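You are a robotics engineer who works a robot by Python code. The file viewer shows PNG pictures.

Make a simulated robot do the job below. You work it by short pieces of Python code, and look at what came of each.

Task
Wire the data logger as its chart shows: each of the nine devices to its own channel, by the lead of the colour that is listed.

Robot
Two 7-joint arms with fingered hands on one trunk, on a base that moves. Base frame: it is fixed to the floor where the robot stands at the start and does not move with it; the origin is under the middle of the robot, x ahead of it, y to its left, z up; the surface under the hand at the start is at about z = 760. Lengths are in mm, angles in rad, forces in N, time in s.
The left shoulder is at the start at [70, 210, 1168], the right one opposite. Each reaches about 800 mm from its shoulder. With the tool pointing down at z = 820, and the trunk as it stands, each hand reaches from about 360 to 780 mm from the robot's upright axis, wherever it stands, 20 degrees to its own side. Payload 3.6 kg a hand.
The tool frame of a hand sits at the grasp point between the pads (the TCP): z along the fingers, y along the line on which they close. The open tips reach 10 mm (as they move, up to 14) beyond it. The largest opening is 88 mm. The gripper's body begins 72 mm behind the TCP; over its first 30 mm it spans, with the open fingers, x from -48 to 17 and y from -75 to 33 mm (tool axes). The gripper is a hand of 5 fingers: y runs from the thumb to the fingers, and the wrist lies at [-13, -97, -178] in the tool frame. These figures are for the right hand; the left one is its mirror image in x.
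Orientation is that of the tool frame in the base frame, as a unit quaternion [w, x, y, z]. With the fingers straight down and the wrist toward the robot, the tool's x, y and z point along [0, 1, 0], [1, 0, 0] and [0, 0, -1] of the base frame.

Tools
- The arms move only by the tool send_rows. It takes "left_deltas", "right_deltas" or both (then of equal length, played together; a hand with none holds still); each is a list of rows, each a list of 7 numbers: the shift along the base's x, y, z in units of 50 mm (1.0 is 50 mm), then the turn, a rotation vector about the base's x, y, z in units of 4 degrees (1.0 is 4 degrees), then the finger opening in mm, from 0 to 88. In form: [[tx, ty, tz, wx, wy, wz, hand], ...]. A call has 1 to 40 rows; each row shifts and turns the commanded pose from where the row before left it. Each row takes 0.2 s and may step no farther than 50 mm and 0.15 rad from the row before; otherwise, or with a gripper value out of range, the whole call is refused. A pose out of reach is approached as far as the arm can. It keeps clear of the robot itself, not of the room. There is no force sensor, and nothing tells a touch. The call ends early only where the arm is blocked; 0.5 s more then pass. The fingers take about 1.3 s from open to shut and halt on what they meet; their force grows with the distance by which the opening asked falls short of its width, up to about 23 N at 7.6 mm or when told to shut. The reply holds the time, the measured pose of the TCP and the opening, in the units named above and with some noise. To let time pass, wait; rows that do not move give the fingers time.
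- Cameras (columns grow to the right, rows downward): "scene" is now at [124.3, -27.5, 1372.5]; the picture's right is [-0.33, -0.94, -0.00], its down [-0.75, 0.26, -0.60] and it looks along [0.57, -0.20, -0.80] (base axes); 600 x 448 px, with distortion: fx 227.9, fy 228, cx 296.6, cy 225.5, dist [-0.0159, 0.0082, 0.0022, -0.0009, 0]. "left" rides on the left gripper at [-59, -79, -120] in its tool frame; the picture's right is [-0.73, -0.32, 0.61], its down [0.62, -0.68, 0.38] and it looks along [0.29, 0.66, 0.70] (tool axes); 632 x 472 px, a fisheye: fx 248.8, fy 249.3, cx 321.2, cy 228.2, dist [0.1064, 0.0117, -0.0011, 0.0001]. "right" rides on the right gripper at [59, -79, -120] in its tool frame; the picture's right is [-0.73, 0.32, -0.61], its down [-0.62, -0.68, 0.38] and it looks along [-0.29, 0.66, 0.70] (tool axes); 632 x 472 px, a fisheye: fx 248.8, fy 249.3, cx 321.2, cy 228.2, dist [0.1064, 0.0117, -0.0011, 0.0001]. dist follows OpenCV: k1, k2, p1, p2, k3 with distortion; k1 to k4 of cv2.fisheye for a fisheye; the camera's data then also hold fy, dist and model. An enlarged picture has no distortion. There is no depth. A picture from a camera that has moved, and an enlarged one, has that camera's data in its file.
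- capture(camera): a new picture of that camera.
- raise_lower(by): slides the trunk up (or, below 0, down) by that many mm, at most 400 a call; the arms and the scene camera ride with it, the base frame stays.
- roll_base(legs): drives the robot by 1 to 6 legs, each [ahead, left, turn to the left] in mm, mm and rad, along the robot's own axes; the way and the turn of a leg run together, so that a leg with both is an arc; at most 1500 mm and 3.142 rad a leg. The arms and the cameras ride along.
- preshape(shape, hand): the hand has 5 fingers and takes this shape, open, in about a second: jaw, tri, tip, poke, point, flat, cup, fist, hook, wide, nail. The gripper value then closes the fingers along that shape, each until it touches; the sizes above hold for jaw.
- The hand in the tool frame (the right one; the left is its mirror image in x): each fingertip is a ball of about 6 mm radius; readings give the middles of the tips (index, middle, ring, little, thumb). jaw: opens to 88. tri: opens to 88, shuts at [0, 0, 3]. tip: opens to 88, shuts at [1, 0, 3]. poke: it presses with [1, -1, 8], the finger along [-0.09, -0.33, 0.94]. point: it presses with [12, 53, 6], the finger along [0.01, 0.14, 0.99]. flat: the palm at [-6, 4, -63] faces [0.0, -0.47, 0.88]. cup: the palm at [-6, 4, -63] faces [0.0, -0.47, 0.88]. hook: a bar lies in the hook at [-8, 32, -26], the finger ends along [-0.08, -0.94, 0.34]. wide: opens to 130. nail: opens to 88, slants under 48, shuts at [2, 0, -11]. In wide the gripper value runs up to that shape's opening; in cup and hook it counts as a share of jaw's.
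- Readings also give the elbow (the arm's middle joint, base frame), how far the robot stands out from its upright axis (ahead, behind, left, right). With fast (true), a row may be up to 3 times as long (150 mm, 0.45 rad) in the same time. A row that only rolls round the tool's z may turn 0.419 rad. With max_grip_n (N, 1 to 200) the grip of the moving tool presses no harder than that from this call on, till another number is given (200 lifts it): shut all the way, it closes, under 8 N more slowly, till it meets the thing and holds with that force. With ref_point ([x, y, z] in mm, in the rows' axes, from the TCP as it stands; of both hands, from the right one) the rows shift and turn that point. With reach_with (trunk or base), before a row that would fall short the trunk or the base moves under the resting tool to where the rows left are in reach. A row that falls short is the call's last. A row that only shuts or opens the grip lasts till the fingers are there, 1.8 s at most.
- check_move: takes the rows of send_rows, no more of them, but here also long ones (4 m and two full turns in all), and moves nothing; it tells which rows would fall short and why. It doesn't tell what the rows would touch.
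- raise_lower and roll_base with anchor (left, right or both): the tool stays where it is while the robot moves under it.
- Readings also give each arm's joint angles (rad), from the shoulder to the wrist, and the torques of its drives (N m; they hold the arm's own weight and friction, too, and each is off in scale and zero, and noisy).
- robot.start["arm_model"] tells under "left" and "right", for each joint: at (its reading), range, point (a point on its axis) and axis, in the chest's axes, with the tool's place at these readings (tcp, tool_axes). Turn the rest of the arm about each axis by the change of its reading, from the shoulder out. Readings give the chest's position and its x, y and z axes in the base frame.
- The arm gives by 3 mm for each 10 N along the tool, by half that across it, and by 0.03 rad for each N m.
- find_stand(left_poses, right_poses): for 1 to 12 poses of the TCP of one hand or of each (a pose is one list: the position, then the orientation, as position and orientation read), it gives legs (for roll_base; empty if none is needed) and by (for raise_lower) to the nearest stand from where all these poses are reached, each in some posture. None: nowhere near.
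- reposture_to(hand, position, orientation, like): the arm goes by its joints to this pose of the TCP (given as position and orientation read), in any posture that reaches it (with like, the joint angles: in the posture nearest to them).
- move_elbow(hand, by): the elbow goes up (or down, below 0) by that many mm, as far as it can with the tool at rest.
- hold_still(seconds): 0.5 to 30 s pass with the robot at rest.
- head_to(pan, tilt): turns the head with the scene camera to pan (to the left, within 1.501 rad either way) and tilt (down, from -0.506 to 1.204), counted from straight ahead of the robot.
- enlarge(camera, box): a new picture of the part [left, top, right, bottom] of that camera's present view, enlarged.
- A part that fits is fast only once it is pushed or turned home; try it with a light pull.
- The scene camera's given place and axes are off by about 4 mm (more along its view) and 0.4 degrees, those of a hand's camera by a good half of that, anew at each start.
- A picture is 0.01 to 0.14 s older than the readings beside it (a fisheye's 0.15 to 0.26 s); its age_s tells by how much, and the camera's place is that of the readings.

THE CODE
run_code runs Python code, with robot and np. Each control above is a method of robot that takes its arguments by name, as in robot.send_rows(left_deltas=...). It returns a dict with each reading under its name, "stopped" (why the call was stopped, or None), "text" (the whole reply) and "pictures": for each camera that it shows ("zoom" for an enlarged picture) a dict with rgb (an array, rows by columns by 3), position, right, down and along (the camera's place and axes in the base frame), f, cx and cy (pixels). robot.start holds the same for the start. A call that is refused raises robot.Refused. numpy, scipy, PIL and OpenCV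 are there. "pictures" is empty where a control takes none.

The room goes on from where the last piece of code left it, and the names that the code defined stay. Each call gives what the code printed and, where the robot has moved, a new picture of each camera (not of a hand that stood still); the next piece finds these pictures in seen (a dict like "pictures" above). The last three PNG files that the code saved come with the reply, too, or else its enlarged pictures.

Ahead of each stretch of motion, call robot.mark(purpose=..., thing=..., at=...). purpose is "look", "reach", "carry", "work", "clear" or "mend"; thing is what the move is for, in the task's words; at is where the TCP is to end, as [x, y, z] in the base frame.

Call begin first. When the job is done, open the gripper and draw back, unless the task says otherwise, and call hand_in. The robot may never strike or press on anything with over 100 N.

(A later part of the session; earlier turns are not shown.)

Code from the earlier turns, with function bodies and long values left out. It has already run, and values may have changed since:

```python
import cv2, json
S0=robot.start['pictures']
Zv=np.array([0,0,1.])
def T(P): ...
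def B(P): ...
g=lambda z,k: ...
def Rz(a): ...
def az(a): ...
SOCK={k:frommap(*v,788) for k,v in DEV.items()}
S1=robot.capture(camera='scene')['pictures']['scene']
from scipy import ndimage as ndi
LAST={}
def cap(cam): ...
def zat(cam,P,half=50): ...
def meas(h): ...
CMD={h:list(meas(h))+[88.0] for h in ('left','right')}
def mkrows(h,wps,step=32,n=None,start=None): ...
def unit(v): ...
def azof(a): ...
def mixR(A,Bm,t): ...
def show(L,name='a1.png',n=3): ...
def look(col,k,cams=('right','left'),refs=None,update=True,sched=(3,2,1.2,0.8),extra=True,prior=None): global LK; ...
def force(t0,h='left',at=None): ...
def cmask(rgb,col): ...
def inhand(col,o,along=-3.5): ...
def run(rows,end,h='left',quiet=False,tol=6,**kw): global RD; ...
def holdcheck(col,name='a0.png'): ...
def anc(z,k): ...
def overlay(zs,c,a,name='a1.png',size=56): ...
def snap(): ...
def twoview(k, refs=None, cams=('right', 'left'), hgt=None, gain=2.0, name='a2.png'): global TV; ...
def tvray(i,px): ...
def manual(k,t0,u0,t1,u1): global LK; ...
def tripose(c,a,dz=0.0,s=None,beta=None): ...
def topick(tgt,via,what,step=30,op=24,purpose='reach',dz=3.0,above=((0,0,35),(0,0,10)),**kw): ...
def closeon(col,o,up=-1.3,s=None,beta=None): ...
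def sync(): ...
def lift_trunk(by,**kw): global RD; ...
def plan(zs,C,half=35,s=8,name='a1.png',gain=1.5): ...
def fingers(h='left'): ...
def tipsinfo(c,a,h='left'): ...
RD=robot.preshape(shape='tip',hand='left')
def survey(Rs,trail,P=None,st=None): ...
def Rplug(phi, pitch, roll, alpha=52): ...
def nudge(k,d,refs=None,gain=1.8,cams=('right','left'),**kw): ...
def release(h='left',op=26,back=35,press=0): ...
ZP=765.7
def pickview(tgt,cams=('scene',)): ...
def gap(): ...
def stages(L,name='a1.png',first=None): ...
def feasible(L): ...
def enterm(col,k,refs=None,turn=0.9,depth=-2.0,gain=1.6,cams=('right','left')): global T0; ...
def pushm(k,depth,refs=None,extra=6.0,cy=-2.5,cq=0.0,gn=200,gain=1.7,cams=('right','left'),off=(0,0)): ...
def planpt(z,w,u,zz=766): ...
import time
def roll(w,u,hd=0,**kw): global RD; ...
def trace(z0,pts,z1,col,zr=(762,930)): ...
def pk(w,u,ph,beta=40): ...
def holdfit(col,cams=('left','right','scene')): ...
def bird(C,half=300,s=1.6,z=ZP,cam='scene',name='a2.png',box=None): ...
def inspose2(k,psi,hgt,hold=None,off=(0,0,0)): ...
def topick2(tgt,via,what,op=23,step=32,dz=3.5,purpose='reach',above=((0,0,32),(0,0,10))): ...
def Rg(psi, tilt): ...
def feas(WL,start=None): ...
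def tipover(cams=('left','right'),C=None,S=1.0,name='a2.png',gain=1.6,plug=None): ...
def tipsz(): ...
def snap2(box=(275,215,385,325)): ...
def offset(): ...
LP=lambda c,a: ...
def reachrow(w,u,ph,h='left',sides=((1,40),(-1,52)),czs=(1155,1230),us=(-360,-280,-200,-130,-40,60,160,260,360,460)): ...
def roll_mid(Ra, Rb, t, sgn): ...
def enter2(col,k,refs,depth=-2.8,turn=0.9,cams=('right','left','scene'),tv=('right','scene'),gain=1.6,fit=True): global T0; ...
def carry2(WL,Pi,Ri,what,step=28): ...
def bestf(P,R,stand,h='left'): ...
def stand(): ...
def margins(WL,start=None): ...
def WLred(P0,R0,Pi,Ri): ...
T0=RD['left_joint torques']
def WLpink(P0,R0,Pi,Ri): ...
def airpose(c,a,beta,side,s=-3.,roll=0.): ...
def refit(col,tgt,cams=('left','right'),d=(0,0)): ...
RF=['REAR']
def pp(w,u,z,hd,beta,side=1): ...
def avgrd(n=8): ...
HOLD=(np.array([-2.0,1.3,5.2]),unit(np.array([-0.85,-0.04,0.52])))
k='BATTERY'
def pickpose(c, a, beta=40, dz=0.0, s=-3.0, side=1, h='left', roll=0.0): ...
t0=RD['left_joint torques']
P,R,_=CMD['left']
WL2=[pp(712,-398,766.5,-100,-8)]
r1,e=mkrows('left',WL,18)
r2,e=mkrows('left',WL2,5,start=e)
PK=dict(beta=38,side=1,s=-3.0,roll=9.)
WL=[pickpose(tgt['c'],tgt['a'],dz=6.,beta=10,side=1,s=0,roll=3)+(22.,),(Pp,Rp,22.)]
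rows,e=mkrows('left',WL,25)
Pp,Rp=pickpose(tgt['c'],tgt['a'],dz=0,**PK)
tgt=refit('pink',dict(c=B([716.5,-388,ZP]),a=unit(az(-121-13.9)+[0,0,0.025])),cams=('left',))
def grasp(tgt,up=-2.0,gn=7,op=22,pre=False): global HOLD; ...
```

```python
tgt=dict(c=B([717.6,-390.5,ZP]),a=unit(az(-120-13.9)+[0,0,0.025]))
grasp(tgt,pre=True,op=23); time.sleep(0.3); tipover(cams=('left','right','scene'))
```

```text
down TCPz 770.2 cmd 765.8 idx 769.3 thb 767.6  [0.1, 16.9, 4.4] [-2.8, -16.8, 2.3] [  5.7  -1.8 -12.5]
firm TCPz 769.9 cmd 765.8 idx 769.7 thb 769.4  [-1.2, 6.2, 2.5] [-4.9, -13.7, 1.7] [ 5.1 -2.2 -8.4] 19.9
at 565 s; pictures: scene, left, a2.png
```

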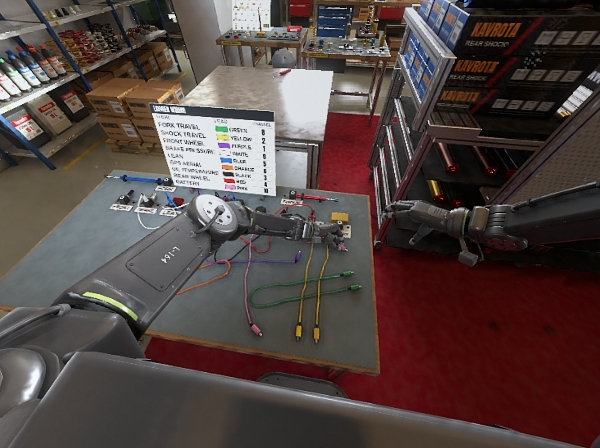

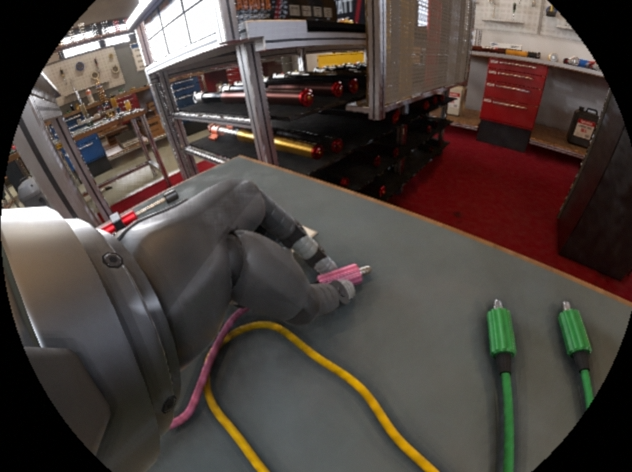

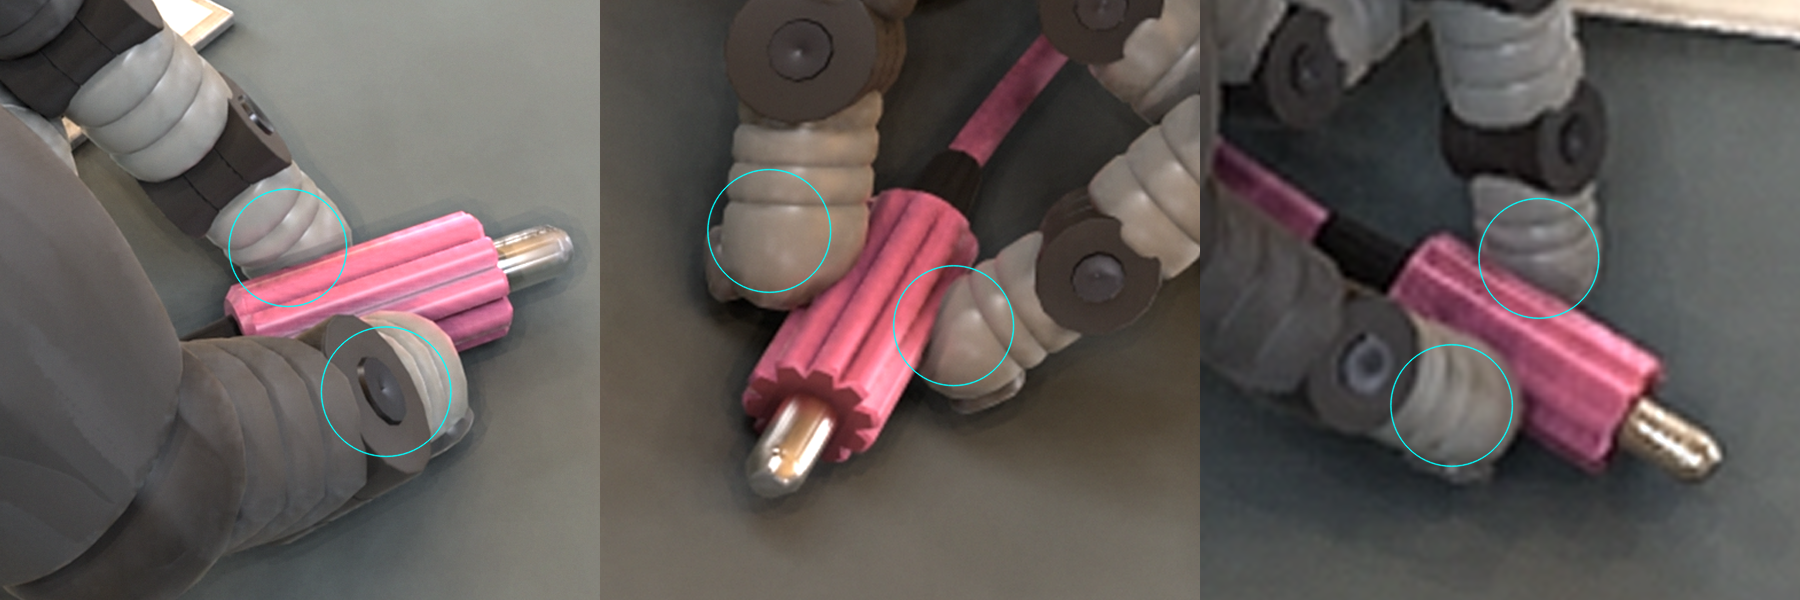

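```python
def snap():
    r=robot.enlarge(camera='left',box=[285,225,385,325]); return r['pictures']['zoom']['rgb']
def cmp(A,Bm,col,name='a3.png'):
    out=[]
    for im in (A,Bm):
        m=cmask(im,col); lab,n=ndi.label(m); 
        if n==0: out.append(None); continue
        m=lab==1+np.argmax(ndi.sum(m,lab,range(1,n+1))); ys,xs=np.nonzero(m); out.append((xs.mean().round(1),ys.mean().round(1),int(m.sum())))
    ga,gb=[cv2.cvtColor(x,cv2.COLOR_RGB2GRAY).astype(float) for x in (A,Bm)]; ga*=128/np.median(ga); gb*=128/np.median(gb)
    d=np.clip(np.dstack([ga,gb,gb]),0,255).astype(np.uint8); show([g(A,1.5),g(Bm,1.5),d],name); print(out)
P,R,_=CMD['left']
robot.mark(purpose='carry',thing='pink plug to BATTERY',at=[float(x) for x in inspose2('BATTERY',-70,9)[0]])
rows,e=mkrows('left',[(P+[0,0,15],R,0.)],7); run(rows,e); print(tipsz(),gap()); time.sleep(0.3)
S0=snap(); RD=robot.hold_still(seconds=2.0); S1=snap(); print(tipsz(),gap()); cmp(S0,S1,'pink')
o=holdfit('pink',cams=('left',)); offset()
```

```text
left T [ 719.7 -384.2  779.8] err(T) [ 0.3  2.4 -1. ] rot [ 0.4  1.3 -2.3] grip 6.7 q [1.24, 0.14, -2.21, 0.92, 0.7, 0.3, 1.63] t 566.3 chest z 1206.1 
TCPz 779.8 cmd 780.8 idx 778.1 thb 777.1  [-1.2, 7.0, 4.5] [-3.4, -14.4, 3.2] 21.4
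TCPz 779.5 cmd 780.8 idx 777.8 thb 776.8  [-1.2, 7.0, 4.5] [-3.4, -14.4, 3.2] 21.4
Traceback (most recent call last):
  File "code230", line 14, in <module>
    S0=snap(); RD=robot.hold_still(seconds=2.0); S1=snap(); print(tipsz(),gap()); cmp(S0,S1,'pink')
                                                                                  ~~~^^^^^^^^^^^^^^
  File "code230", line 10, in cmp
    d=np.clip(np.dstack([ga,gb,gb]),0,255).astype(np.uint8); show([g(A,1.5),g(Bm,1.5),d],name); print(out)
                                                                   ~^^^^^^^
  File "code7", line 14, in <lambda>
    g=lambda z,k:np.clip(z['rgb'].astype(float)*k,0,255).astype(np.uint8)
                         ~^^^^^^^
IndexError: only integers, slices (`:`), ellipsis (`...`), numpy.newaxis (`None`) and integer or boolean arrays are valid indices
at 568 s; pictures: scene, left, 1646_zoom.png, 1648_zoom.png
```

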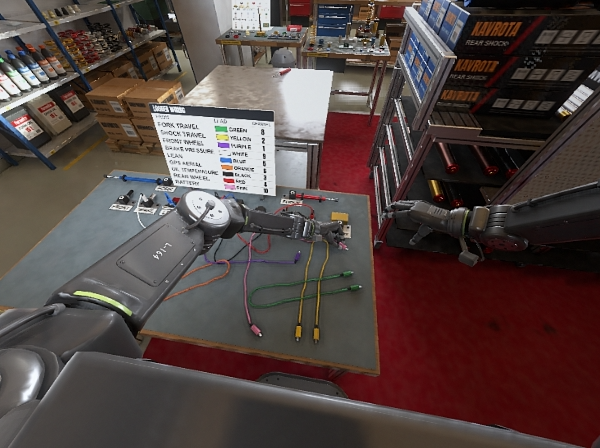

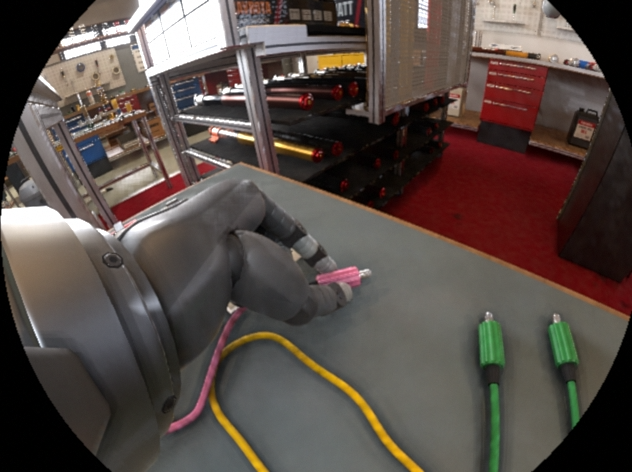

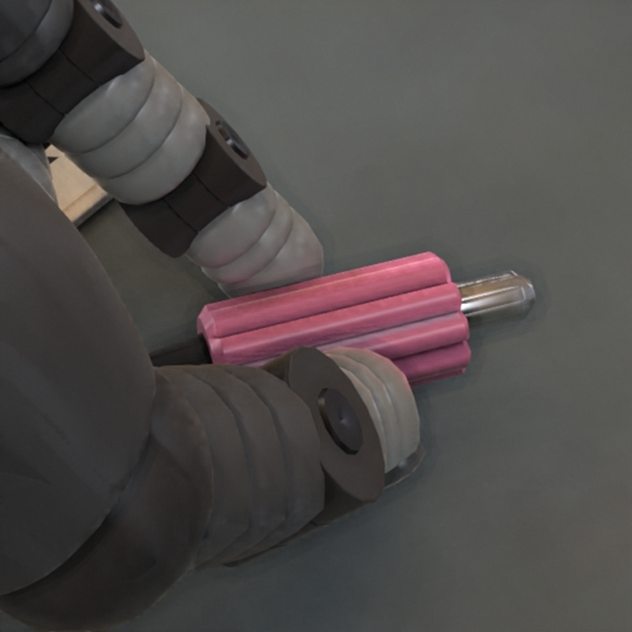

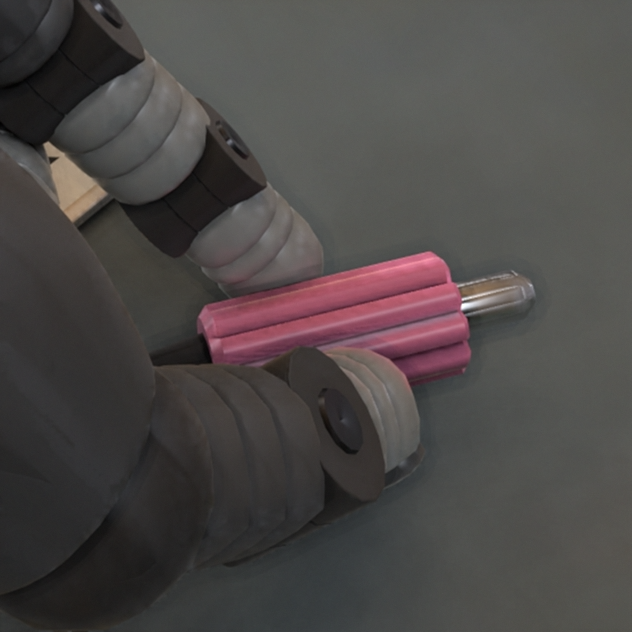

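```python
def cmp(A,Bm,col,name='a3.png'):
    ga,gb=[cv2.cvtColor(x,cv2.COLOR_RGB2GRAY).astype(float) for x in (A,Bm)]; ga*=110/np.median(ga); gb*=110/np.median(gb)
    d=np.clip(np.dstack([ga,gb,gb]),0,255).astype(np.uint8); G=lambda x:np.clip(x*1.5,0,255).astype(np.uint8); show([G(A),G(Bm),d],name)
o=holdfit('pink',cams=('left',)); offset()
P,R,_=CMD['left']; Pi,Ri=inspose2(k,-68,8)
WL=[(B([720,-385,800]),mixR(R,Ri,0.2)),(B([722,-385,818]),mixR(R,Ri,0.55))]
rows,e=mkrows('left',WL,22); run(rows,e); print(tipsz(),gap()); time.sleep(0.4)
S2=snap(); cmp(S1,S2,'pink'); cap('right'); cap('scene'); cap('left'); C=meas('left')[0]
show([g(zat('right',C,70),1.6),g(zat('scene',C,50),1.6),LAST['left']],'a2.png')
```

```text
hold c [-4.  -3.9  4.8] a [-80.3 -10.3  58.7] alpha 53.8
15 1.0
offset out -0.2  along -1.9  y -0.3 gap 21.4
left T [ 721.1 -384.7  816.7] err(T) [-0.9  0.3 -1.3] rot [-2.4  7.1  0.7] grip 6.6 q [1.29, 0.23, -1.98, 1.39, 0.18, -0.52, 1.23] t 571.7 chest z 1207.1 
TCPz 816.7 cmd 818.0 idx 814.0 thb 809.2  [-1.2, 7.0, 4.5] [-3.4, -14.4, 3.2] 21.4
at 572 s; pictures: scene, left, a1.png, a3.png, a2.png
```

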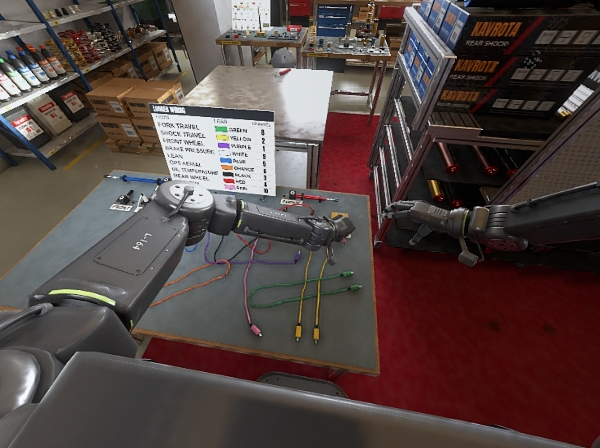

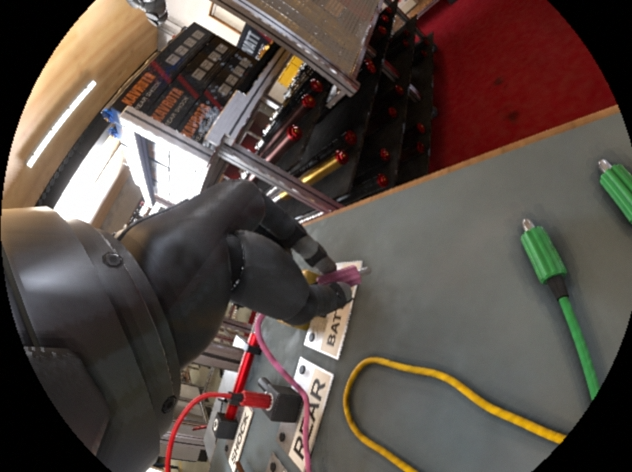

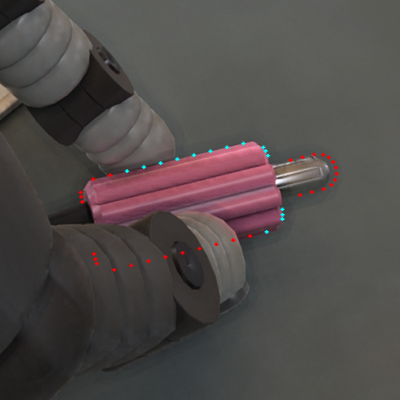

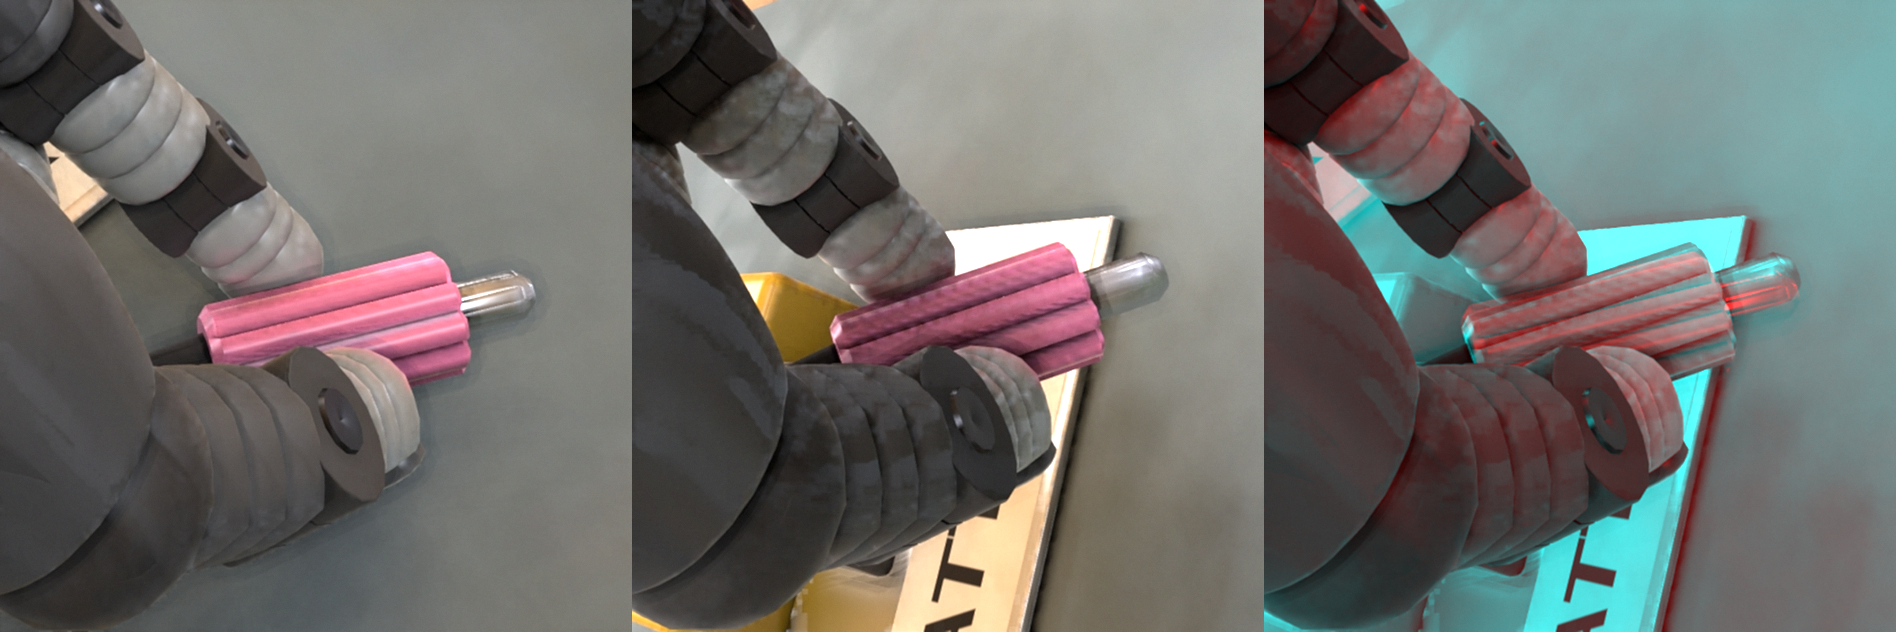

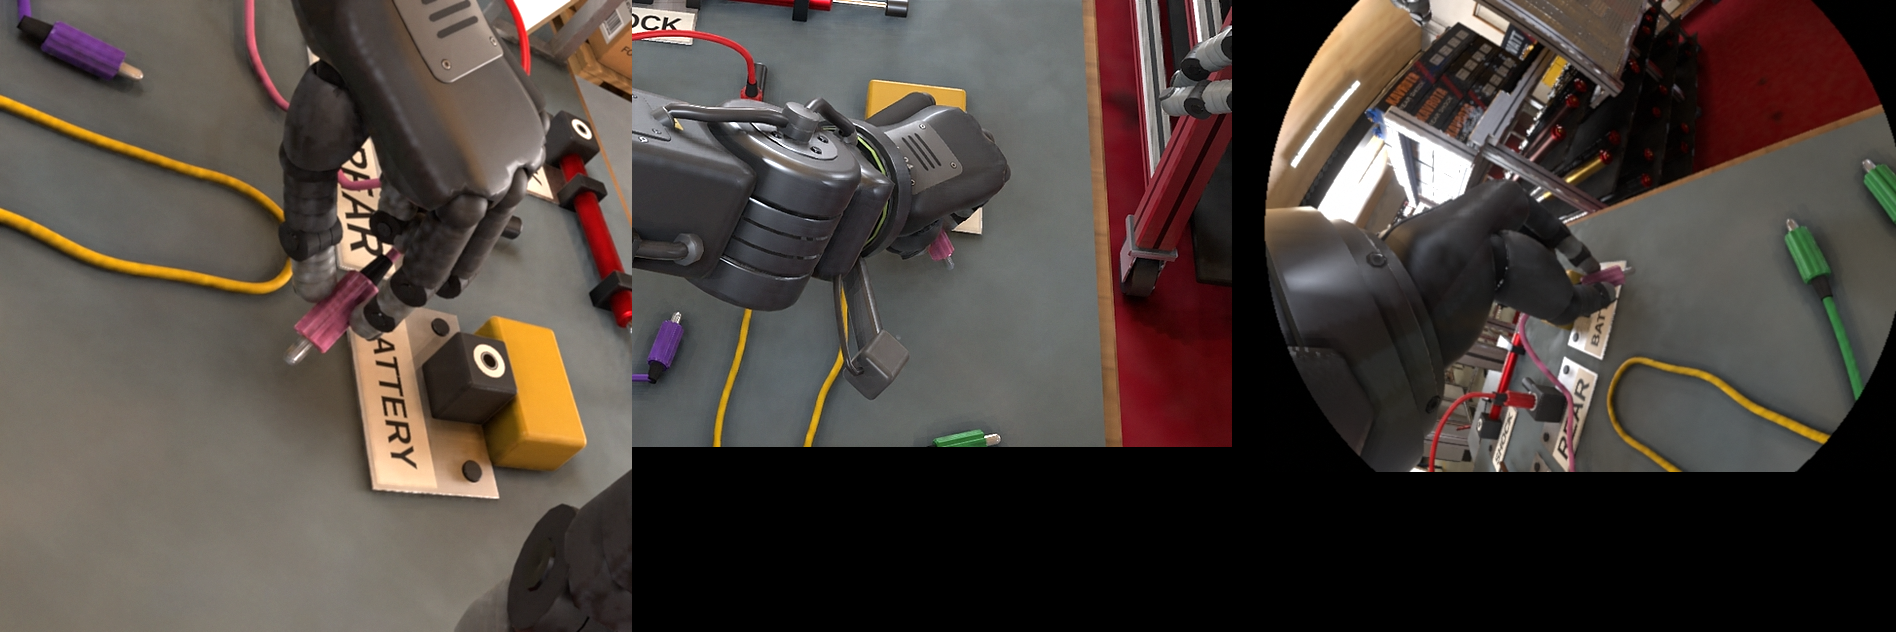

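```python
o=holdfit('pink',cams=('left',)); offset()
P,R,_=CMD['left']; Pi,Ri=inspose2(k,-68,8)
WL=[(B([738,-384,830]),mixR(R,Ri,0.6)),(B([752,-382,832]),Ri)]
rows,e=mkrows('left',WL,20); run(rows,e); print(tipsz(),gap()); time.sleep(0.4)
S3=snap(); cmp(S2,S3,'pink'); cap('right'); cap('scene'); cap('left'); C=meas('left')[0]
show([g(zat('right',C,70),1.6),g(zat('scene',C,50),1.6),LAST['left']],'a2.png')
```

```text
hold c [-4.3 -4.4  4.1] a [-84.5  -5.5  53.2] alpha 57.8
16 1.0
offset out -0.8  along -1.9  y -0.8 gap 21.4
left T [ 750.6 -380.8  830.8] err(T) [-1.4  1.2 -1.2] rot [-4.3 10.2  2.1] grip 6.6 q [1.22, 0.08, -2.04, 1.32, -0.14, -0.92, 0.8] t 574.9 chest z 1207.4 
TCPz 830.8 cmd 832.0 idx 827.8 thb 825.4  [-1.2, 7.0, 4.5] [-3.4, -14.4, 3.2] 21.4
at 575 s; pictures: scene, left, a1.png, a3.png, a2.png
```

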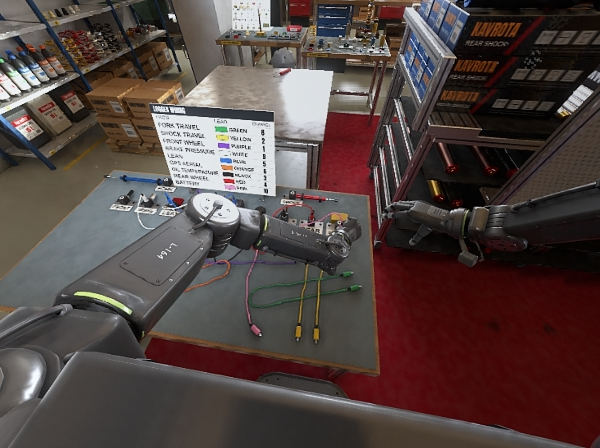

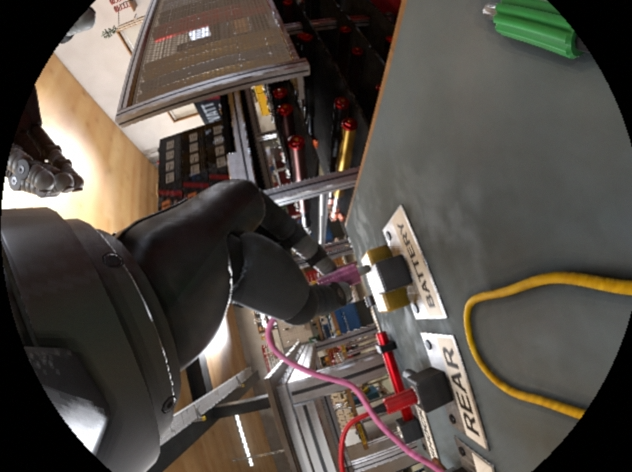

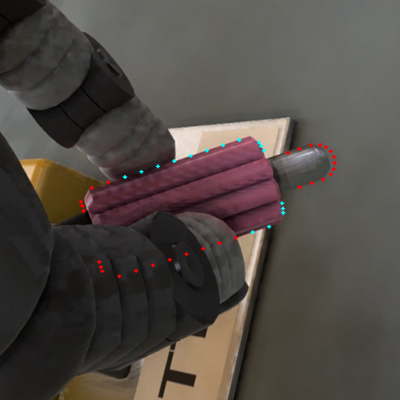

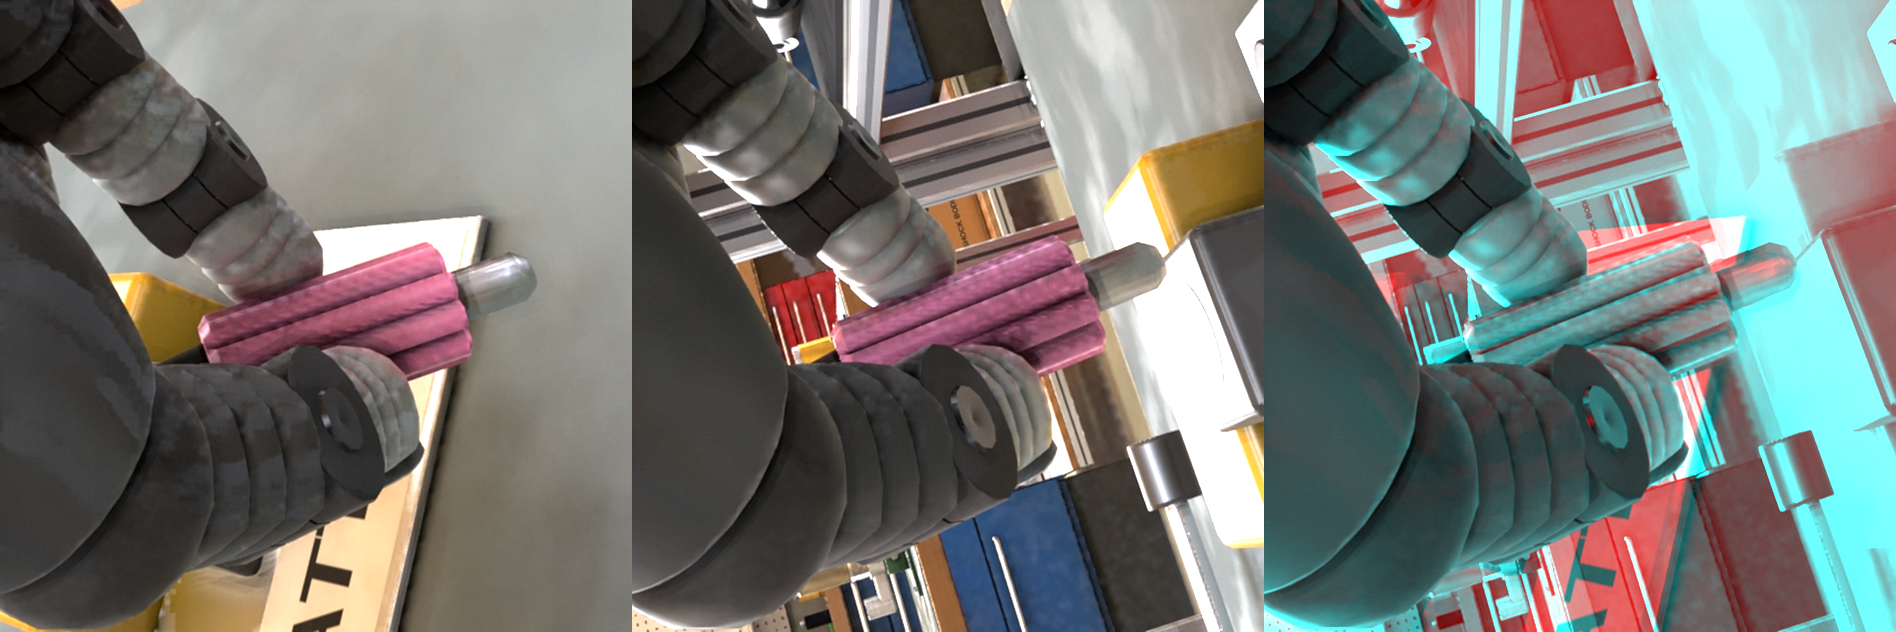

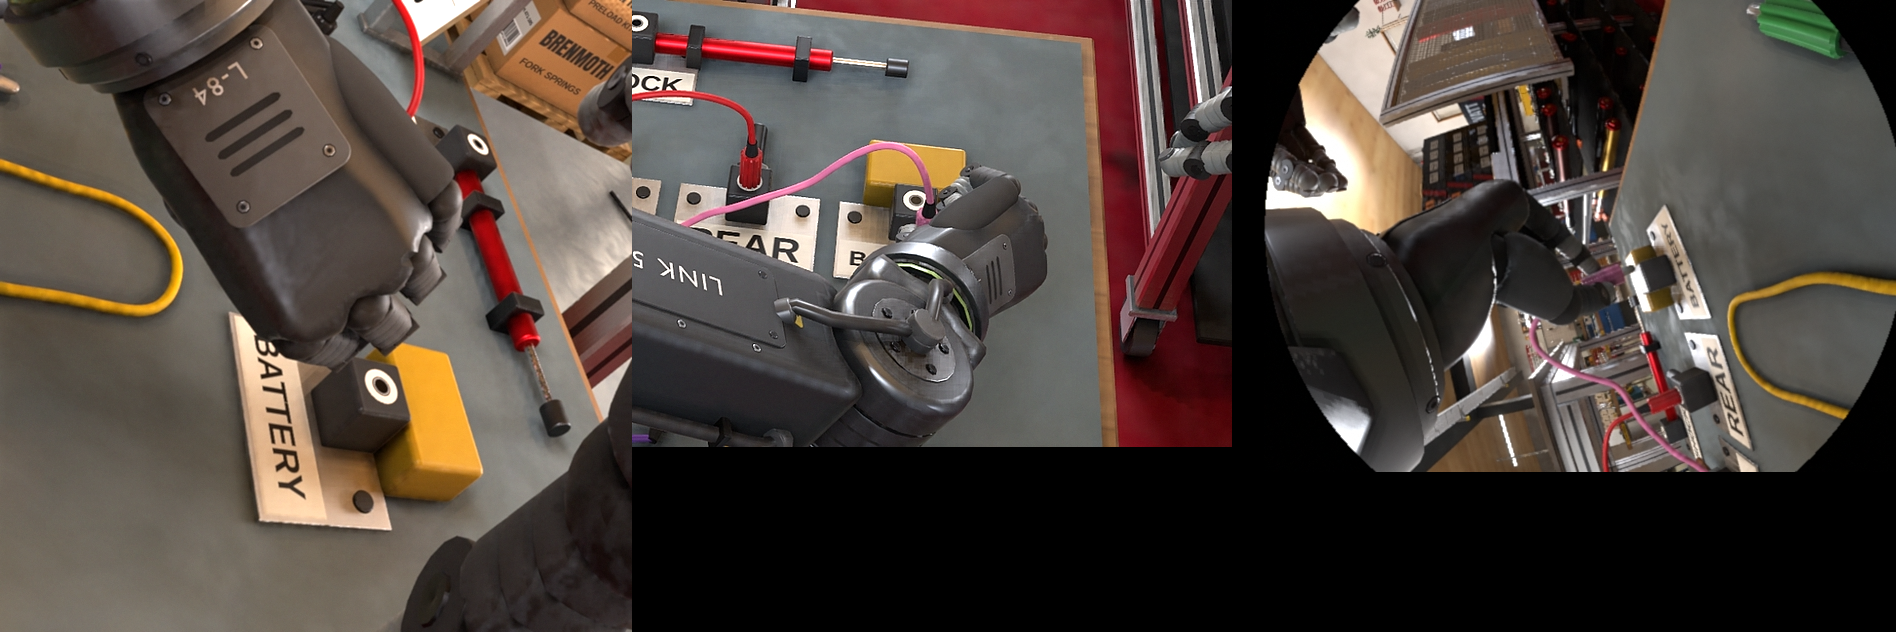

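```python
o=holdfit('pink',cams=('left',)); offset()
P,R,_=CMD['left']; Pi,Ri=inspose2(k,-104,8); print(bestf(Pi,Ri,stand())[0])
carry2([(Pi+B([-14,0,9]),mixR(R,Ri,0.9))],Pi,Ri,'pink plug to BATTERY',step=20)
look('pink',k,cams=('right','left'),refs=RF,prior=LP); offset(); twoview(k,RF,cams=('right','left'))
```

```text
hold c [-5.1 -5.8  1.8] a [-86.1   0.7  50.8] alpha 59.4
16 0.88
offset out -2.9  along -1.4  y -2.5 gap 21.4
0.54460641490064
left T [ 804.6 -381.2  822.5] err(T) [ 0.2  0.8 -0.9] rot [1.8 1.9 3.3] grip 5.0 q [1.0, 0.18, -1.52, 0.94, -0.88, 0.13, 0.73] t 578.8 chest z 1207.3 
TCPz 822.5 cmd 823.4 idx 819.1 thb 818.4  [-1.2, 7.0, 4.5] [-2.9, -12.9, 3.3] 19.9
right ring ('BATTERY', array([ 0.4, -0.8, -0.2]), np.float64(7.67)); left ring ('BATTERY', array([ 0.2,  0.5, -0.7]), np.float64(7.79)); 
hold c [-6.4 -7.4  1.7] a [-69.   18.7  69.9] alpha 44.6
tip-sock [ 4.4 -2.8  7.2] tilt% [ 19.9 -23.4] n 20 1.0
offset out -4.2  along -0.6  y -4.9 gap 19.9
right ('BATTERY', array([ 0.4, -0.9, -0.3])) left ('BATTERY', array([ 0.2,  0.5, -0.6]))
at 579 s; pictures: scene, left, a1.png, a2.png
```

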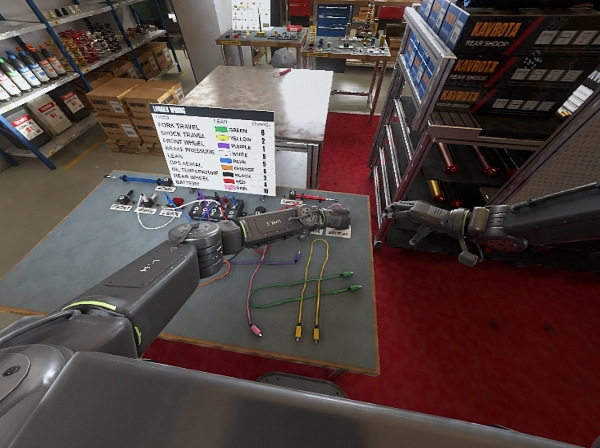

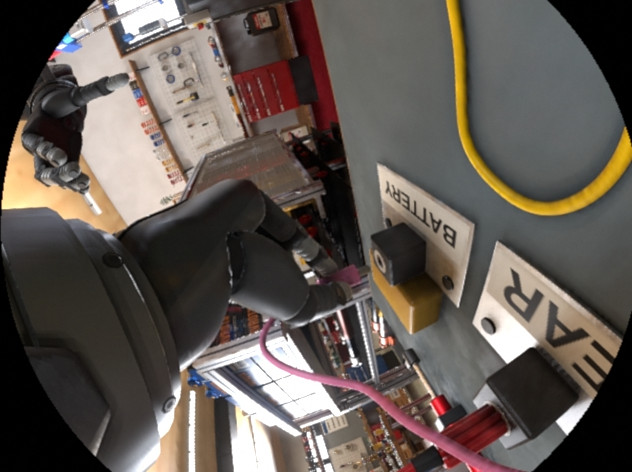

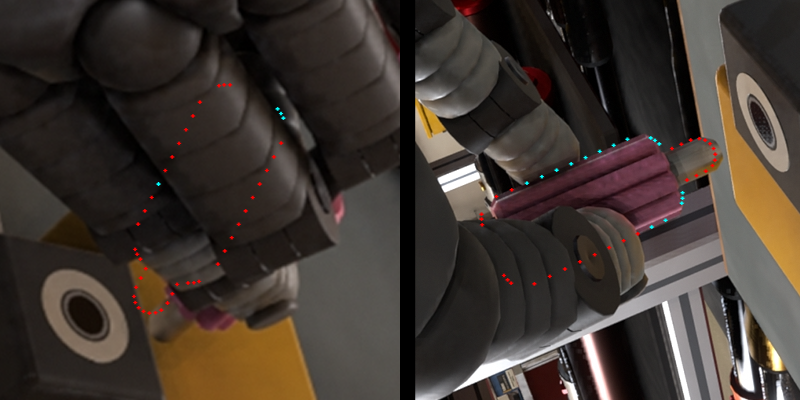

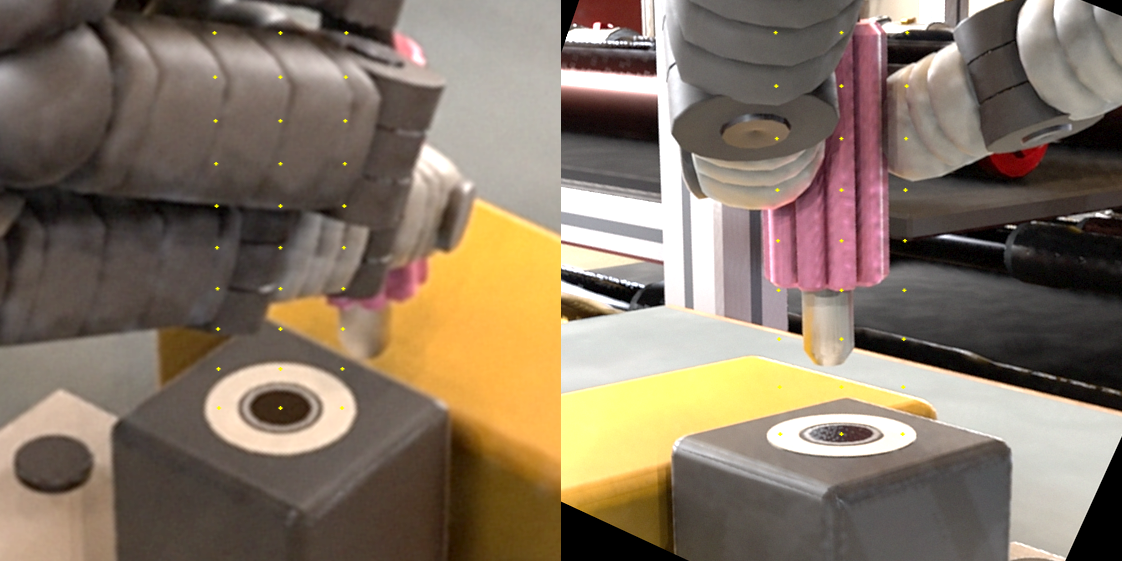

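```python
manual(k,(364,335),(361,60),(268,341),(262,40)); offset()
```

```text
hold c [-2.7 -2.2  9.8] a [-85.5   3.2  51.8] alpha 58.8
tip-sock [ 7.3 -5.2  5.1] tilt% [ 0.2 -2.6] [0.2, 0.2]
offset out 4.7  along -3.6  y 1.1 gap 19.9
at 579 s; pictures: none, as the robot has not moved
```

```python
enter2('pink',k,RF,depth=-3.2,turn=0.8,tv=('right','left'),fit=False); print(gap())
```

```text
left T [ 798.1 -376.4  814.4] err(T) [ 0.9  1.  -0.6] rot [-2.9  3.9  0.9] grip 4.6 q [1.0, 0.2, -1.56, 0.97, -0.89, 0.11, 0.74] t 581.4 chest z 1207.3 
[ 3.6 -2.6 -5.4] TCPz 814.4 cmd 815.0 idx 811.4 thb 811.9  [-0.9, 6.1, 4.0] [-1.8, -12.3, 2.3]
right ('BATTERY', array([ 0.6, -0.9, -0.2])) left ('BATTERY', array([-0.6, -0.3, -0.8])) 
18.4
at 582 s; pictures: scene, left, a2.png
```

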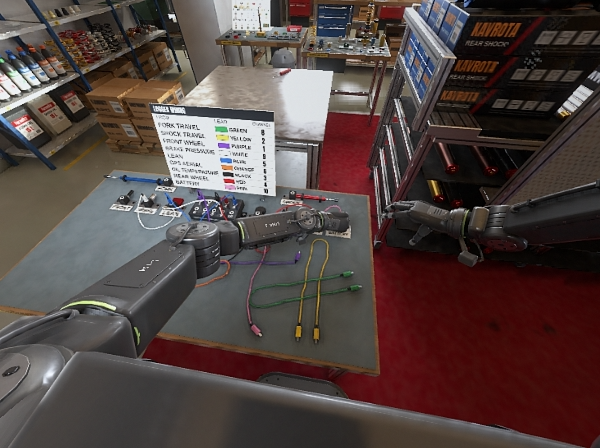

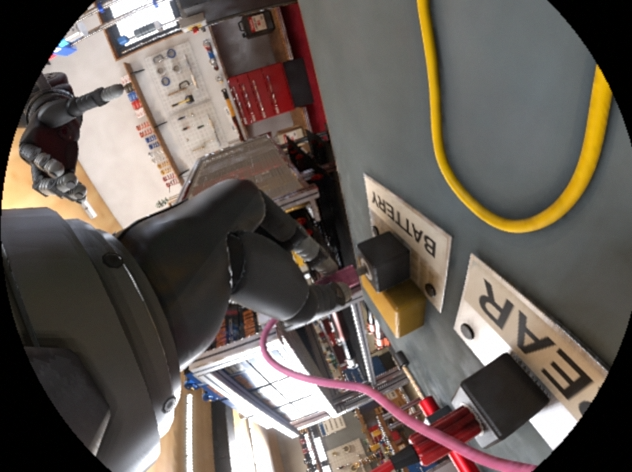

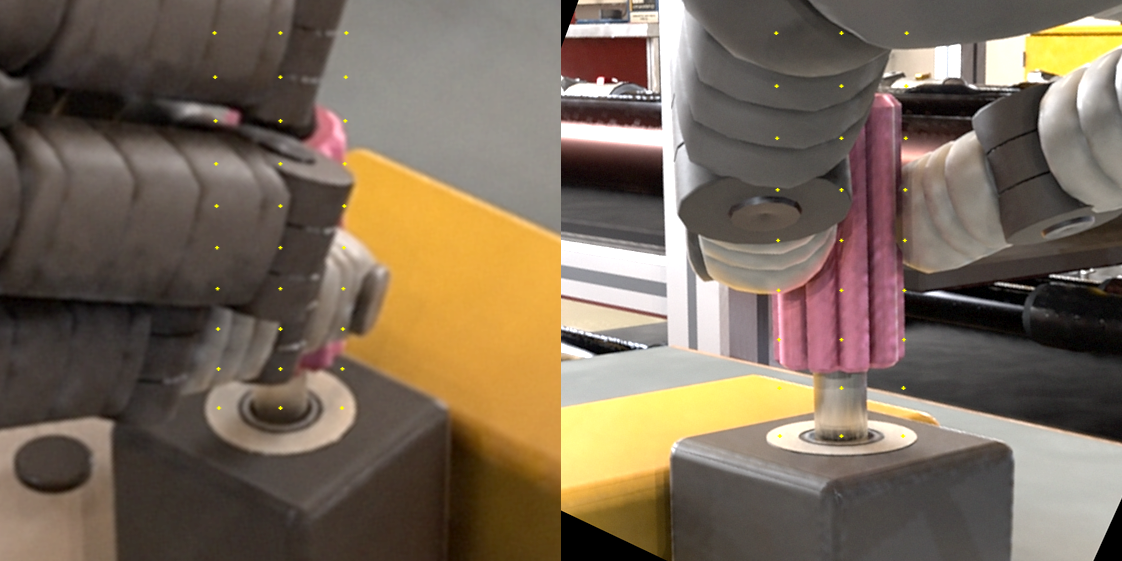

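```python
P,R=meas('left'); y=az(azof(R[:,1])); P0=CMD['left'][0]; lat=-1.3*y
rows,end=mkrows('left',[(P0+0.4*lat+[0,0,-4],None),(P0+lat+[0,0,-10],None)],3.5,n=3); run(rows,end,tol=11,max_grip_n=7.9)
print('F',force(T0)[0],RD['left_fingertips'][0],RD['left_fingertips'][4]); time.sleep(0.3); twoview(k,refs=RF,gain=1.6,cams=('right','left'))
```

```text
left T [ 795.7 -375.4  804.2] err(T) [-1.8  0.7 -0.8] rot [-1.5  5.3 -1. ] grip 4.6 q [0.96, 0.19, -1.5, 0.93, -0.9, 0.14, 0.69] t 582.9 chest z 1208.1 
F [ 6.8 -1.8 -4.2] [-1.3, 3.7, 3.1] [-2.6, -9.4, 1.1]
right None left ('BATTERY', array([-1. , -1.2,  0.7]))
at 583 s; pictures: scene, left, a2.png
```

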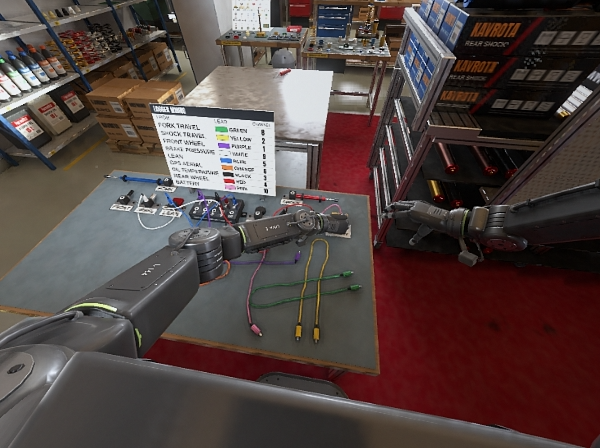

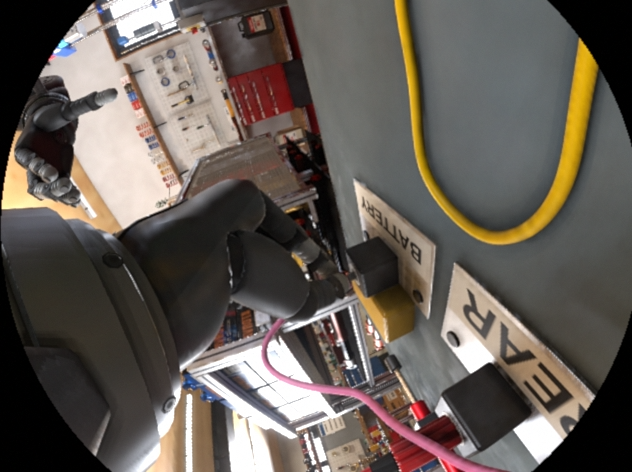

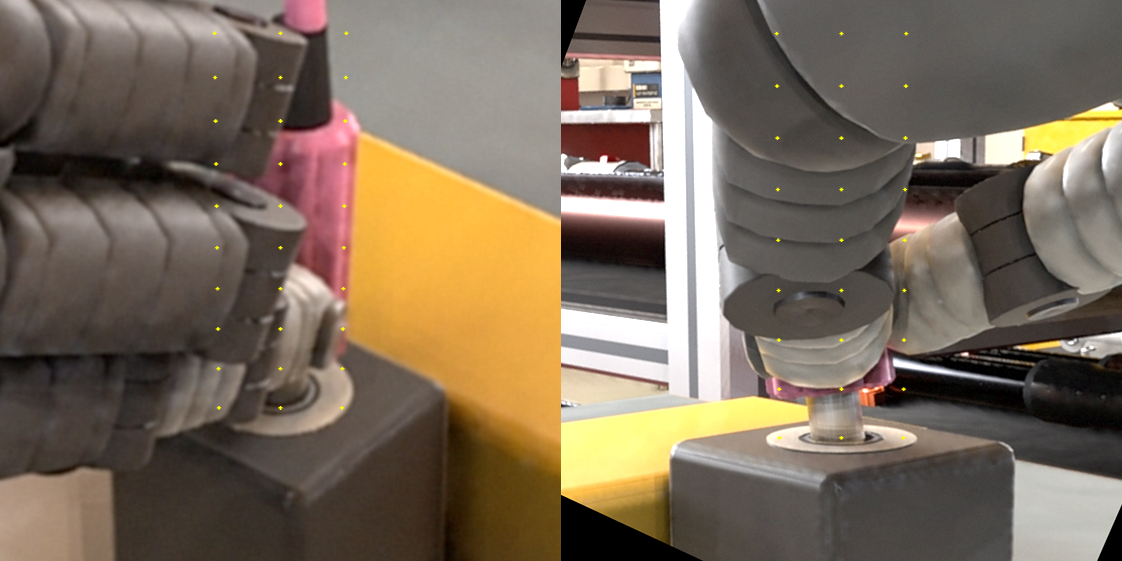

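```python
P,R=meas('left'); Pc,Rc,_=CMD['left']
d=unit(np.cross(R[:,1],Zv)); d*=np.sign(d@R[:,2]); X=B([805.8,-375.5,808.5])+1.5*d
Pn=X-R@np.array([-0.5,0,3.2]); print(T(Pn-P),T(d))
robot.mark(purpose='mend',thing='pink plug standing in BATTERY, pinch it deeper',at=[float(x) for x in Pn])
run([[0,0,0,0,0,0,22.]],(Pc,Rc,22.),quiet=True)
rows,e=mkrows('left',[(Pn+B([0.3,-0.8,0.7]),Rc,22.)],4); run(rows,e); time.sleep(0.3)
twoview(k,refs=RF,gain=1.6,cams=('right','left')); P,R=meas('left'); ft=np.array(RD['left_fingertips']); print([T(P+R@f-SOCK[k]) for f in (ft[0],ft[4])])
```

```text
[9.1 0.1 6.4] [ 1.  -0.2  0. ]
left T [ 804.4 -375.7  810.8] err(T) [-0.7  0.4 -0.5] rot [0.5 3.  2.8] grip 24.1 q [0.97, 0.17, -1.48, 0.89, -0.89, 0.17, 0.68] t 586.2 chest z 1207.0 
right None left None 
[array([ -1.8, -16.7,  21.7]), array([ 5.1, 17.7, 22.5])]
at 586 s; pictures: scene, left, a2.png
```

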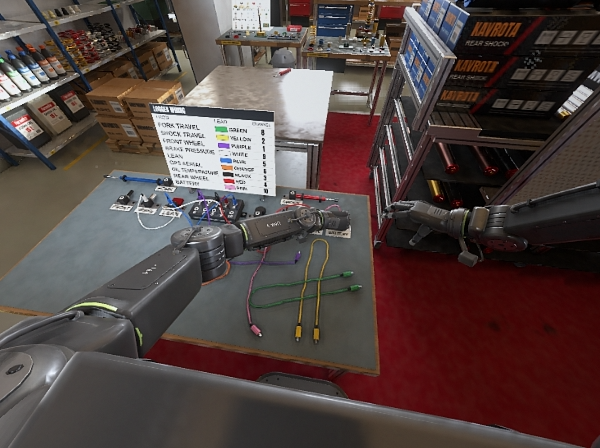

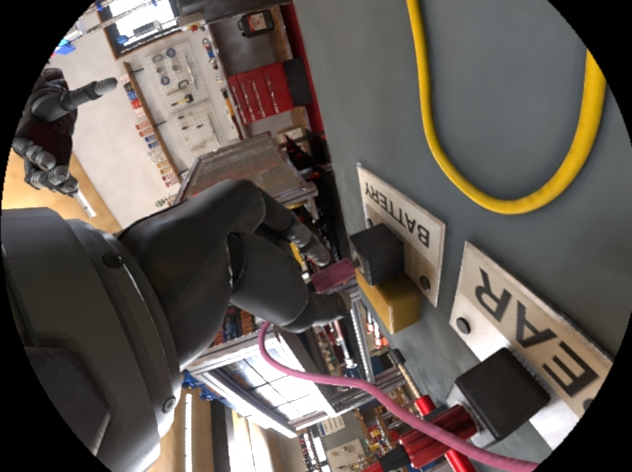

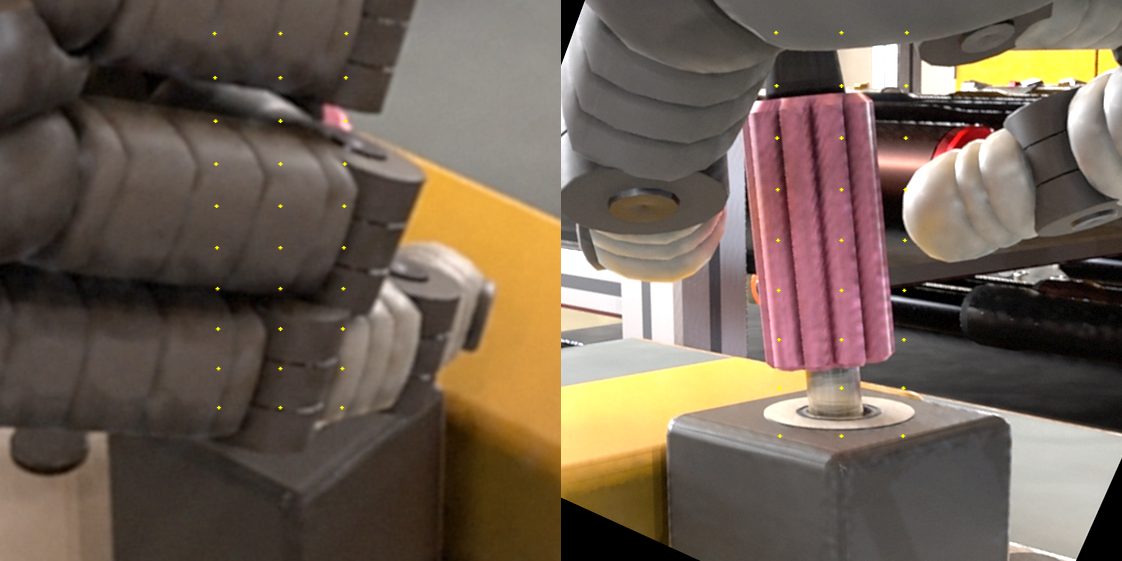

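```python
P,R,_=CMD['left']
robot.mark(purpose='work',thing='pink plug into BATTERY',at=[float(x) for x in P-[0,0,6]])
run([[0,0,0,0,0,0,0.]]*2,(P,R,0.),max_grip_n=15,quiet=True); print(tipsz(),gap()); T0=RD['left_joint torques']
y=az(azof(R[:,1]))
rows,end=mkrows('left',[(P+0.3*y+[0,0,-3],None),(P-0.5*y+[0,0,-9.5],None)],3.5,n=4); run(rows,end,tol=11,max_grip_n=15)
print('F',force(T0)[0],RD['left_fingertips'][0],RD['left_fingertips'][4]); time.sleep(0.3); twoview(k,refs=RF,gain=1.6,cams=('right','left'))
```

```text
TCPz 810.8 cmd 811.3 idx 808.6 thb 809.8  [-0.8, 8.2, 2.6] [-0.5, -11.3, 1.7] 19.5
left T [ 804.  -375.4  805.3] err(T) [-1.2  0.2  3.5] rot [-3.5  1.2  0.7] grip 8.4 q [0.94, 0.15, -1.42, 0.85, -0.89, 0.2, 0.62] t 589.2 chest z 1206.9 
F [  0.5   0.2 -13.1] [-0.8, 8.2, 2.6] [3.5, -9.1, 0.4]
right None left ('BATTERY', array([0.4, 0.2, 0.7]))
at 589 s; pictures: scene, left, a2.png
```

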